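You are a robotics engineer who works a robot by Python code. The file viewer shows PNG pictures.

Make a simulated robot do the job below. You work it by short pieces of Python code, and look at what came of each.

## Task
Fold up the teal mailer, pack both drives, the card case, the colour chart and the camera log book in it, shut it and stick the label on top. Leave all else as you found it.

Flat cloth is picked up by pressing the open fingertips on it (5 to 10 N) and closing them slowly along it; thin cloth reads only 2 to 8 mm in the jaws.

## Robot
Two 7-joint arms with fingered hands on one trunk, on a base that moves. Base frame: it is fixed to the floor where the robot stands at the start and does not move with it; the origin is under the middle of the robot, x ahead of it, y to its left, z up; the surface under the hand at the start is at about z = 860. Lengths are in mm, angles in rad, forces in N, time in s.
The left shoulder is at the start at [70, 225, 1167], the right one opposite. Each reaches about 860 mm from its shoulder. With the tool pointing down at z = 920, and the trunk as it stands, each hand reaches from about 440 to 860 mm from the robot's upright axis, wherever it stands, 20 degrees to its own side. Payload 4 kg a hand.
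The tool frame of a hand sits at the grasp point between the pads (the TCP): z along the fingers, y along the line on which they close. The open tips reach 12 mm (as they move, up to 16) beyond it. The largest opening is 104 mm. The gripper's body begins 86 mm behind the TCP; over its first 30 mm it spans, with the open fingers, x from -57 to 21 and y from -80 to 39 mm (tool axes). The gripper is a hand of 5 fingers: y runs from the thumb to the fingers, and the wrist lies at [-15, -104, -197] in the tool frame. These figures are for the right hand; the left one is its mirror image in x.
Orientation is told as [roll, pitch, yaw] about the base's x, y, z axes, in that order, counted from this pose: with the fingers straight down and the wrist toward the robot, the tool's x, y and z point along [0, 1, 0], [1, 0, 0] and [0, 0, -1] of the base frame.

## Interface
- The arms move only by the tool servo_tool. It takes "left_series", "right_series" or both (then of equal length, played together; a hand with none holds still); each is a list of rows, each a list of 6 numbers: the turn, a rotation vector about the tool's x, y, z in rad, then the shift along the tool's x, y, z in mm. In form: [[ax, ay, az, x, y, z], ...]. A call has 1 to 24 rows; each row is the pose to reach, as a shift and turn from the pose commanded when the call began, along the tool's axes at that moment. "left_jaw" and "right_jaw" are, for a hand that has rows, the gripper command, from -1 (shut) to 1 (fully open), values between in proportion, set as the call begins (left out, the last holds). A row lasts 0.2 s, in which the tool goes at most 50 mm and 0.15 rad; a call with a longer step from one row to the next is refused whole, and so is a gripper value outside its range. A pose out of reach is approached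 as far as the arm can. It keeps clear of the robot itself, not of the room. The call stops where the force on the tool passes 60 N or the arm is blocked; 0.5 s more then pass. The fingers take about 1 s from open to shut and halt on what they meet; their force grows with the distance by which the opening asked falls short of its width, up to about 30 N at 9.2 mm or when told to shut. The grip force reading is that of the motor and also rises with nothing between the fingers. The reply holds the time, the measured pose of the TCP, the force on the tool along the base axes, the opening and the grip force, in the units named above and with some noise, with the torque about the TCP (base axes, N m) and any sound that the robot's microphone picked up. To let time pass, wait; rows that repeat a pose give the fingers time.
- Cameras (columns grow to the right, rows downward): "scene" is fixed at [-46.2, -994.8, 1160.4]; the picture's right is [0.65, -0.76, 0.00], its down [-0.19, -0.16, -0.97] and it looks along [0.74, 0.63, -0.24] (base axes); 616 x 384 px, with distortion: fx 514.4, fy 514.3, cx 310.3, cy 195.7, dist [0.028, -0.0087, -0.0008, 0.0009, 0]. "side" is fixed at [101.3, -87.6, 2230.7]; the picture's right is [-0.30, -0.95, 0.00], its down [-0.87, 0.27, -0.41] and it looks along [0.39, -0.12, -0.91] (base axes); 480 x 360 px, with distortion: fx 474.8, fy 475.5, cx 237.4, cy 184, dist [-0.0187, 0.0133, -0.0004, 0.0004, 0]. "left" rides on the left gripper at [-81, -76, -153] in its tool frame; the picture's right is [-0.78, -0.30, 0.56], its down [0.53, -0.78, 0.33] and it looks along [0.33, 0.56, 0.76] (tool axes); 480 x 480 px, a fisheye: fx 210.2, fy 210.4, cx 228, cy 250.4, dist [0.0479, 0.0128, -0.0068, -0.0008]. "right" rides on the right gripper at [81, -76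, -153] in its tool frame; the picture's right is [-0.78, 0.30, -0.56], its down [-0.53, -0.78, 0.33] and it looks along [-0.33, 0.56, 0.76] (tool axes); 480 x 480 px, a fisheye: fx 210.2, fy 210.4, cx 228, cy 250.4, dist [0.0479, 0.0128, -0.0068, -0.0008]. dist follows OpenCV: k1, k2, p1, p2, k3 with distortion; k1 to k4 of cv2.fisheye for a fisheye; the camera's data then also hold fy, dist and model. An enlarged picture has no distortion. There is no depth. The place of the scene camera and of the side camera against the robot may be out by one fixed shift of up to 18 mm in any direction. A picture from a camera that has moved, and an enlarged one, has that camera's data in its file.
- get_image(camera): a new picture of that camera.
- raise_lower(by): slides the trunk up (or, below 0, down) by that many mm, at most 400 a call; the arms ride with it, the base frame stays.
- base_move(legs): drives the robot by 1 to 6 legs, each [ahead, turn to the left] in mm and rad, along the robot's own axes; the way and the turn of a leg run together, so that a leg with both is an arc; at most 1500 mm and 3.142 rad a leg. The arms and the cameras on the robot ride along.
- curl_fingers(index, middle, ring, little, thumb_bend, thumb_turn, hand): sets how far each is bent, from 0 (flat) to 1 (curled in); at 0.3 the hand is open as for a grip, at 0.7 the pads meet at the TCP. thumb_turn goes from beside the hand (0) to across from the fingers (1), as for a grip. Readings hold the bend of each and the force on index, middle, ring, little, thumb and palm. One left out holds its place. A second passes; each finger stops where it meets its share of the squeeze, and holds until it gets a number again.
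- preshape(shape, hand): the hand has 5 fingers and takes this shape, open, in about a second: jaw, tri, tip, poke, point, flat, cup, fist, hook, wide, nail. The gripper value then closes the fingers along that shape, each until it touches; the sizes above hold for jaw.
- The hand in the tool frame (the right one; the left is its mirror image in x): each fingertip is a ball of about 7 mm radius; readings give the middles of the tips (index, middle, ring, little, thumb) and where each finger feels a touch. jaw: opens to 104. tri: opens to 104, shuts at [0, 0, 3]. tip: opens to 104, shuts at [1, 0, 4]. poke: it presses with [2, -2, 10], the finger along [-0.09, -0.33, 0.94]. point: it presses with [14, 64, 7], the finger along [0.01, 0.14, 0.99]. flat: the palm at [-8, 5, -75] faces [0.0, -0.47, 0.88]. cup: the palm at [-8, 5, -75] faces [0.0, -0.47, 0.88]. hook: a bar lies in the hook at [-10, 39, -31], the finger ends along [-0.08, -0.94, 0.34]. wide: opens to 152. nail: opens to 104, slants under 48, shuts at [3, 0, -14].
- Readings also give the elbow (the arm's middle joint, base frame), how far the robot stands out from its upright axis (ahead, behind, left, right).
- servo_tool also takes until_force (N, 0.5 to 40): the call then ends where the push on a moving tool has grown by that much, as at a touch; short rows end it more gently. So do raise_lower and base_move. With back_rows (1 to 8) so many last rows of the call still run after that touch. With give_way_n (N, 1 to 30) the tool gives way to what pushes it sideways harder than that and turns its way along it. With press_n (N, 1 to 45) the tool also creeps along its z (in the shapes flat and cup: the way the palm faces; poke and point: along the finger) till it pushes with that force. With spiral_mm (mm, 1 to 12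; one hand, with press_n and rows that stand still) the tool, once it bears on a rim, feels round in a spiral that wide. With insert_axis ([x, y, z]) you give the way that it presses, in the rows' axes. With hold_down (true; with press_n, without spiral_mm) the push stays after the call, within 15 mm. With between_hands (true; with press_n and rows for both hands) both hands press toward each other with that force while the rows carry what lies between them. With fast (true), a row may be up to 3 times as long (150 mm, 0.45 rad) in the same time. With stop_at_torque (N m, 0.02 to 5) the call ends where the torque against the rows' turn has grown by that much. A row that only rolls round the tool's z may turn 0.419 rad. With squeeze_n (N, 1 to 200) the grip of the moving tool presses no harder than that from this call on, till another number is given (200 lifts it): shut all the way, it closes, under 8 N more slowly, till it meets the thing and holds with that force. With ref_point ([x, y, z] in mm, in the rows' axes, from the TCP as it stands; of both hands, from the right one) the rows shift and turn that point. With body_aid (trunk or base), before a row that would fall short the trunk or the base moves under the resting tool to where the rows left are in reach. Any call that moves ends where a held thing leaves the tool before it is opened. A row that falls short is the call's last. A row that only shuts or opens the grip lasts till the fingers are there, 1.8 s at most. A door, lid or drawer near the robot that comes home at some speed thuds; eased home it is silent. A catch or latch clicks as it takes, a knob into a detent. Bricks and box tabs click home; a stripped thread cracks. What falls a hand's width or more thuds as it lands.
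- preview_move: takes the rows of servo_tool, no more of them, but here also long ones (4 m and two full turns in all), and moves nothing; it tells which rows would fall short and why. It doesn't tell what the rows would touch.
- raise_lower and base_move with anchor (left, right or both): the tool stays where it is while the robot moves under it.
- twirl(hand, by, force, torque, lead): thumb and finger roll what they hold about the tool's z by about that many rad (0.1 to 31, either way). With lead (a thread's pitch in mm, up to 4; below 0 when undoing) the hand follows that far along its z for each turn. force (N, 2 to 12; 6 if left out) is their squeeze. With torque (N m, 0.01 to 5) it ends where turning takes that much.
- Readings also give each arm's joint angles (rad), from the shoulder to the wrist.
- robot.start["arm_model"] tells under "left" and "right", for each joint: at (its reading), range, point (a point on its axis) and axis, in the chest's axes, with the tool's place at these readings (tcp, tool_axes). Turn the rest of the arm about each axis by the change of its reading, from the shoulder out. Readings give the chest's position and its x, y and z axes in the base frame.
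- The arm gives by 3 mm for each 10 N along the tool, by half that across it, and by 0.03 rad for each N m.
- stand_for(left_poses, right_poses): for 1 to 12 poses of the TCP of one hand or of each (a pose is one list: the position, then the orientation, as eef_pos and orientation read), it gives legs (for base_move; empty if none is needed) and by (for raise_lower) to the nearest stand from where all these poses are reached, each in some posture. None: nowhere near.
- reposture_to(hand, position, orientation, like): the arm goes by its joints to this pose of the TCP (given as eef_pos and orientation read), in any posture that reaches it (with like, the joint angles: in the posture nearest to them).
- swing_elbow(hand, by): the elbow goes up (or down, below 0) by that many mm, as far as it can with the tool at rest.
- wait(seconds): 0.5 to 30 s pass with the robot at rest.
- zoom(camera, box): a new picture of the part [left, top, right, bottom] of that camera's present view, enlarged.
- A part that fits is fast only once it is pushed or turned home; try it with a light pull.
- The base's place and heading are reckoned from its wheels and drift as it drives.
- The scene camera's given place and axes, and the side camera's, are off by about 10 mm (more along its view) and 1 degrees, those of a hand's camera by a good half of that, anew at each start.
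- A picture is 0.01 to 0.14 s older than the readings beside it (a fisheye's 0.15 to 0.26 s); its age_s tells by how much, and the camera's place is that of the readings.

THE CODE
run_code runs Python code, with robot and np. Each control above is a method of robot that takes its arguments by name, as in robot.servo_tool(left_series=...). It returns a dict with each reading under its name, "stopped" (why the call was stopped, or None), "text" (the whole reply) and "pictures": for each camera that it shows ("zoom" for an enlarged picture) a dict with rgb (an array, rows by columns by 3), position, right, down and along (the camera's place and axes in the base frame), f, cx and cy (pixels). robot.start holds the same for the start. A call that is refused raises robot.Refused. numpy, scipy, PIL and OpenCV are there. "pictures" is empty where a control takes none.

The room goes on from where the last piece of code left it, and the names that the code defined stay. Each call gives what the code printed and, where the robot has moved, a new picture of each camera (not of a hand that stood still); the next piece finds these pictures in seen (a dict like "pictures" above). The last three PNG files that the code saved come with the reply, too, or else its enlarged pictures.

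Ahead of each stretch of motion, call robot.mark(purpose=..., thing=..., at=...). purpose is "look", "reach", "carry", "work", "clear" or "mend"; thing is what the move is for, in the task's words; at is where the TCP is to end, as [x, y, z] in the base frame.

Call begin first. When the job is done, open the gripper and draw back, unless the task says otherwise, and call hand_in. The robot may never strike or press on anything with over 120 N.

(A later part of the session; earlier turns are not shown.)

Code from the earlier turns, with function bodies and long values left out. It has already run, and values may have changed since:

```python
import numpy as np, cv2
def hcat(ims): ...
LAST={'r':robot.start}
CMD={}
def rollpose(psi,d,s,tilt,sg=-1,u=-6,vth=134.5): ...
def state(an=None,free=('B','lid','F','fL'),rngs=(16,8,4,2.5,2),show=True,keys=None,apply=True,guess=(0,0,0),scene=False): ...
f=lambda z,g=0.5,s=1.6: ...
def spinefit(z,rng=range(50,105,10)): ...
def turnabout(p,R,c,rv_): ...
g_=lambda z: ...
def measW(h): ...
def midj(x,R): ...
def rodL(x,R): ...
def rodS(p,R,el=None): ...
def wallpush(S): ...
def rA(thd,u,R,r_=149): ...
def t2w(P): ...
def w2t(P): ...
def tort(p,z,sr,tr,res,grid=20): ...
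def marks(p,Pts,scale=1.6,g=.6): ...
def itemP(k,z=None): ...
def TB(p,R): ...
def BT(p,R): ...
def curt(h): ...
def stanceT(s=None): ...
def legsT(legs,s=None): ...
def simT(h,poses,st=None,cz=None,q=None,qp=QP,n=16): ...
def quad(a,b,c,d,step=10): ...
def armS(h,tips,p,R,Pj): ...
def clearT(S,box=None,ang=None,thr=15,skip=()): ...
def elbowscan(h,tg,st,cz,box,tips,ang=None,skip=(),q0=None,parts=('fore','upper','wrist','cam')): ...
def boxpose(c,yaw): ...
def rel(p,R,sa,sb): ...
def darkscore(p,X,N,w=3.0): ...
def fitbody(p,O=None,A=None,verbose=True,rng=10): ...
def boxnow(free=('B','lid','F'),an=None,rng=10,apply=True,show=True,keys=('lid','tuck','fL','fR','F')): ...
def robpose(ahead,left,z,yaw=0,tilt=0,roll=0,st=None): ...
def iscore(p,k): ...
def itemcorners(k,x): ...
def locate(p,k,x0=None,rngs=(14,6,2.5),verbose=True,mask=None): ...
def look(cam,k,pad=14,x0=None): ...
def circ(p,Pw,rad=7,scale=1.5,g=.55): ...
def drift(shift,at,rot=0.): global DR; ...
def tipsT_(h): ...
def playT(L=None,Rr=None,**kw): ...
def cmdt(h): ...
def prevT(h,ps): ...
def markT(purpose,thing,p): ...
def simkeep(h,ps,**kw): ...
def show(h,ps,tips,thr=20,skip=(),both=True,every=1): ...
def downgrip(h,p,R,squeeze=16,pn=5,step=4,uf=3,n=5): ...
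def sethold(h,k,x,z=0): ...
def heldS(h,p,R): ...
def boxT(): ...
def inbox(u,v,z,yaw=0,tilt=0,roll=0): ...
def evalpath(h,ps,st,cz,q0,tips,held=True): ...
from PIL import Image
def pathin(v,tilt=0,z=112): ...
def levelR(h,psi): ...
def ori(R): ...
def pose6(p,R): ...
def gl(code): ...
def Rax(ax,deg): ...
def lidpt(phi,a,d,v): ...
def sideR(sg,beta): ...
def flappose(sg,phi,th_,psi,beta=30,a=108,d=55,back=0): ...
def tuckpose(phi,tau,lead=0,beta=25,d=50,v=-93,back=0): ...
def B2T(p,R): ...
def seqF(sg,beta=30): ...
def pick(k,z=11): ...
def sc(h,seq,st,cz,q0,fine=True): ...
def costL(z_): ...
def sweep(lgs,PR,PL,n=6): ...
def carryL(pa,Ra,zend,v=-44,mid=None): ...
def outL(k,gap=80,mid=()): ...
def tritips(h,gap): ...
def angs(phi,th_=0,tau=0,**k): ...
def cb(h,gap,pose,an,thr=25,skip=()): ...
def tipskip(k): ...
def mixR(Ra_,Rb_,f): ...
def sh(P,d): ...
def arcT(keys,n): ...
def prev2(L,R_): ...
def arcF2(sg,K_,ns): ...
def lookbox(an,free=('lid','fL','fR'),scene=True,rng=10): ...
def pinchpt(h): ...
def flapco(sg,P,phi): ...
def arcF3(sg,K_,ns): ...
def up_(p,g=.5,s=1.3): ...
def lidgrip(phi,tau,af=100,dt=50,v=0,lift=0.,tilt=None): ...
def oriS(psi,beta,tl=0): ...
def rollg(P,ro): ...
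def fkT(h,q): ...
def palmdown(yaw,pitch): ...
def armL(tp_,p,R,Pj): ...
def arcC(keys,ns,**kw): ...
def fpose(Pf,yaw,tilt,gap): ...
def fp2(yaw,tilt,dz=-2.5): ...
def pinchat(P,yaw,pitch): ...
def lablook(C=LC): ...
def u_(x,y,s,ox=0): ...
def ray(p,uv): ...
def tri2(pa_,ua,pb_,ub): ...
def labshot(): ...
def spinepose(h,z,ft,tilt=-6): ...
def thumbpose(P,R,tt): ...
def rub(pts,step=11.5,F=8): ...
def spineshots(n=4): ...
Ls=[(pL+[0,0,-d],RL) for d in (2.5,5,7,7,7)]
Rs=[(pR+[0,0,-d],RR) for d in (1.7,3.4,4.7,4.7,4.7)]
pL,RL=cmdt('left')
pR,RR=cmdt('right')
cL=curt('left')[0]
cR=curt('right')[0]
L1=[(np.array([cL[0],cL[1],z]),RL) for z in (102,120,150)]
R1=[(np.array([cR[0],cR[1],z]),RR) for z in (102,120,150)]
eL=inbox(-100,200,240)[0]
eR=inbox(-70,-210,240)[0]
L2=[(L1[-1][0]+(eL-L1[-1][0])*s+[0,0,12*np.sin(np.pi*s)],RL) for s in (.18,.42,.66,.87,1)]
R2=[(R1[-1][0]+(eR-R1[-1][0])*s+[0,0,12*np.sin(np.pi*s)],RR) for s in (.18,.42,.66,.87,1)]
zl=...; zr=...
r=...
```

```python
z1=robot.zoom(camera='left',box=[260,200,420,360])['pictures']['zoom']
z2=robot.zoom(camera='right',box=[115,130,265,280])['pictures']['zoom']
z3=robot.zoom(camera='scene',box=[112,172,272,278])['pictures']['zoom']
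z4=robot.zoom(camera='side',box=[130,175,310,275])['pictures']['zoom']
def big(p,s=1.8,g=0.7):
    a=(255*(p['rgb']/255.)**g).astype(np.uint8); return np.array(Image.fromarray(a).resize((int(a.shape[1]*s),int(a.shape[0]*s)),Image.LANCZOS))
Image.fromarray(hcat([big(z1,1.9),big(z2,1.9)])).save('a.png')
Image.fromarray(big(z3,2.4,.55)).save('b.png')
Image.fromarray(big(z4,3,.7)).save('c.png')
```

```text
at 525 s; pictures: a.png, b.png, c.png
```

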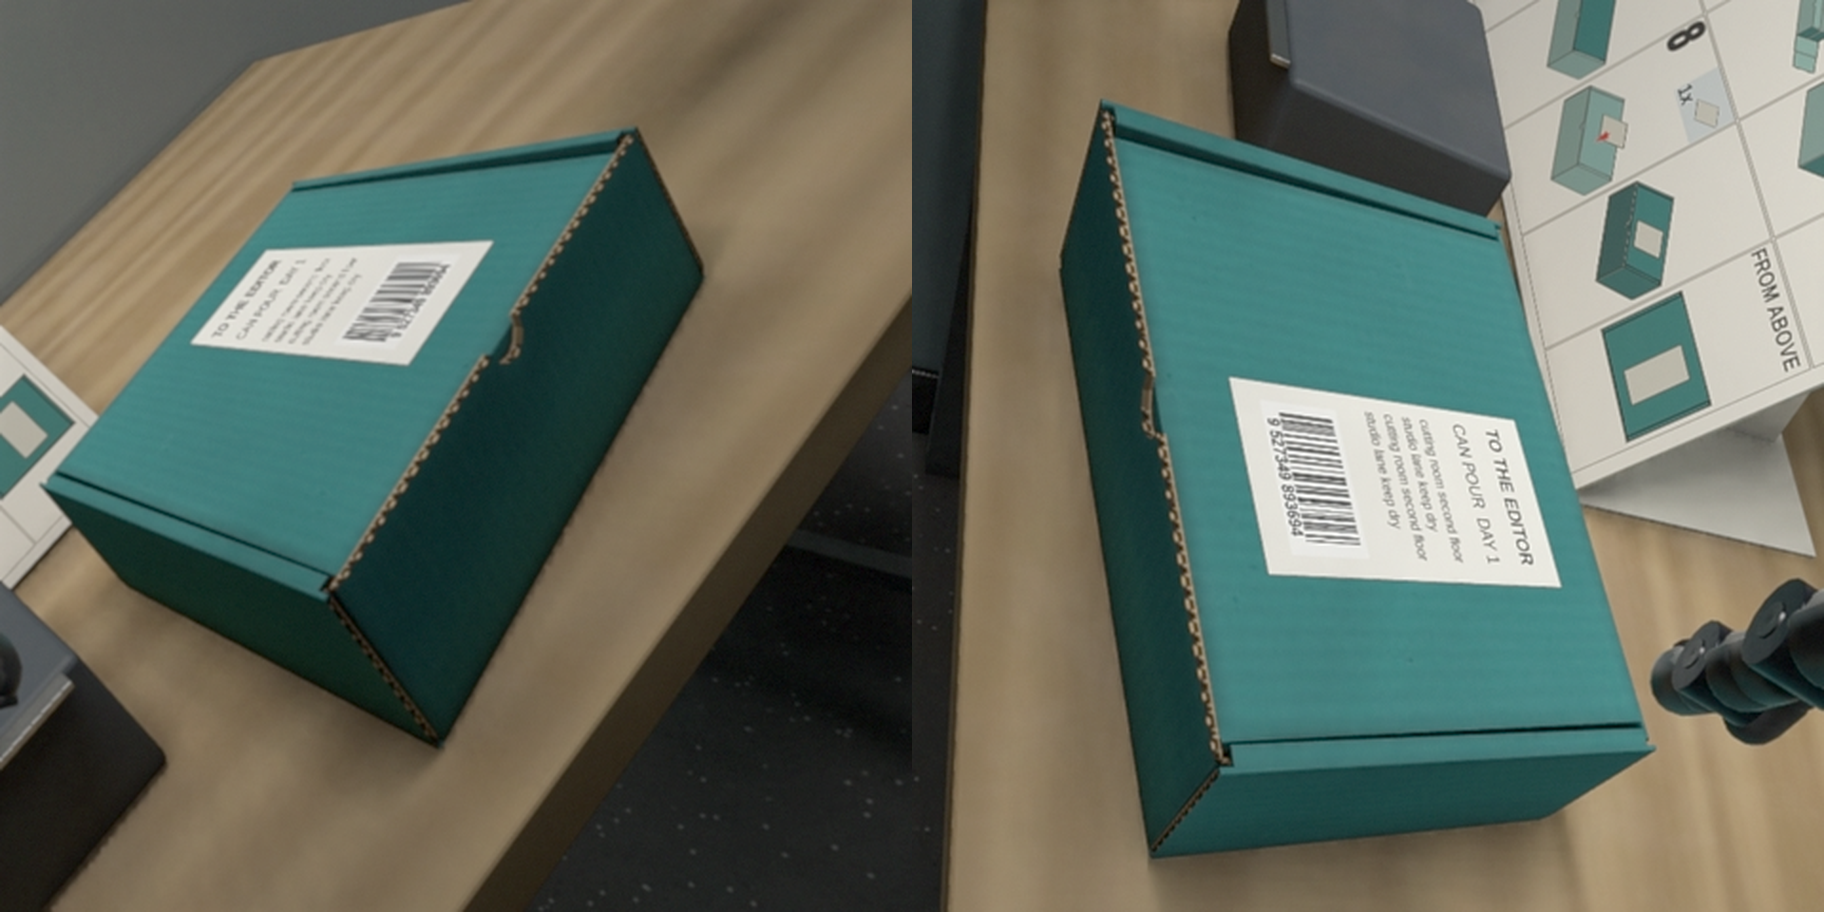

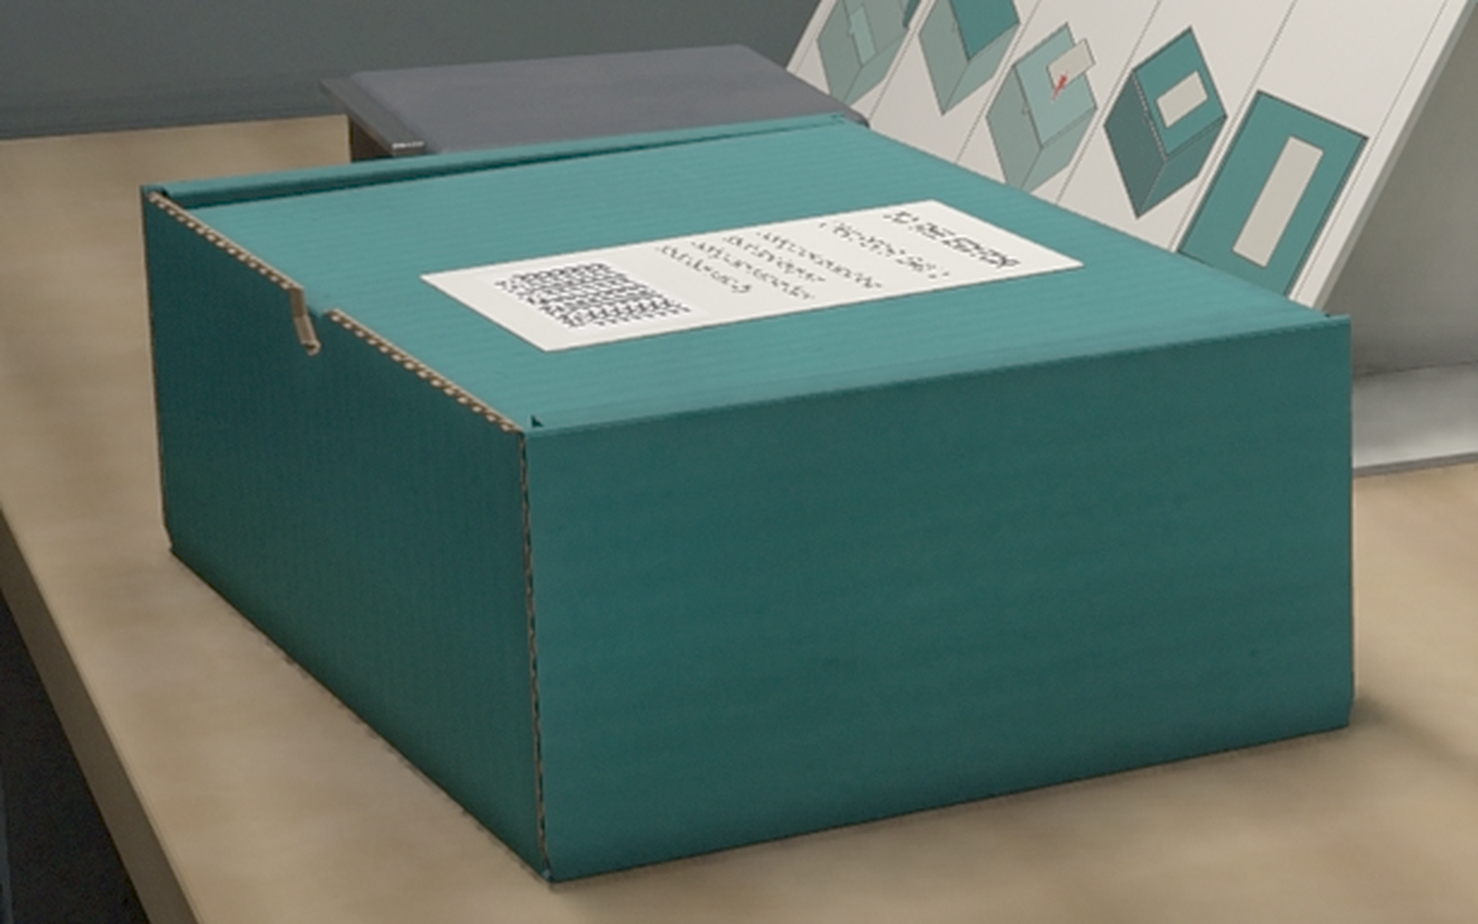

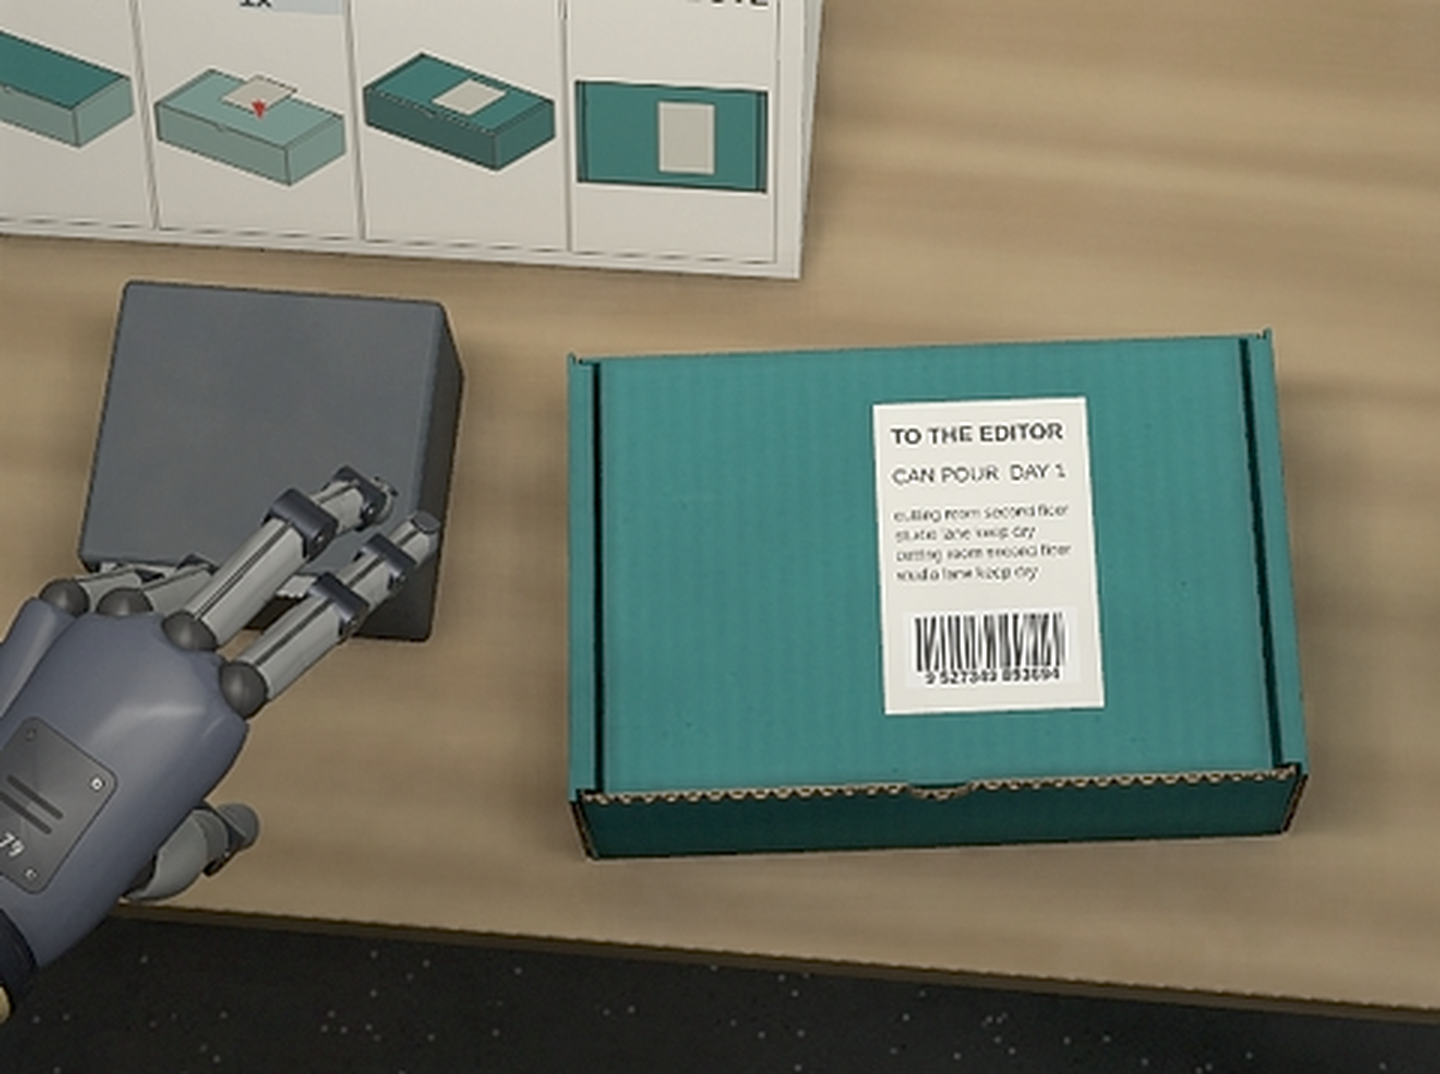

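Request:
hand_in()

```text
Handed in.
```

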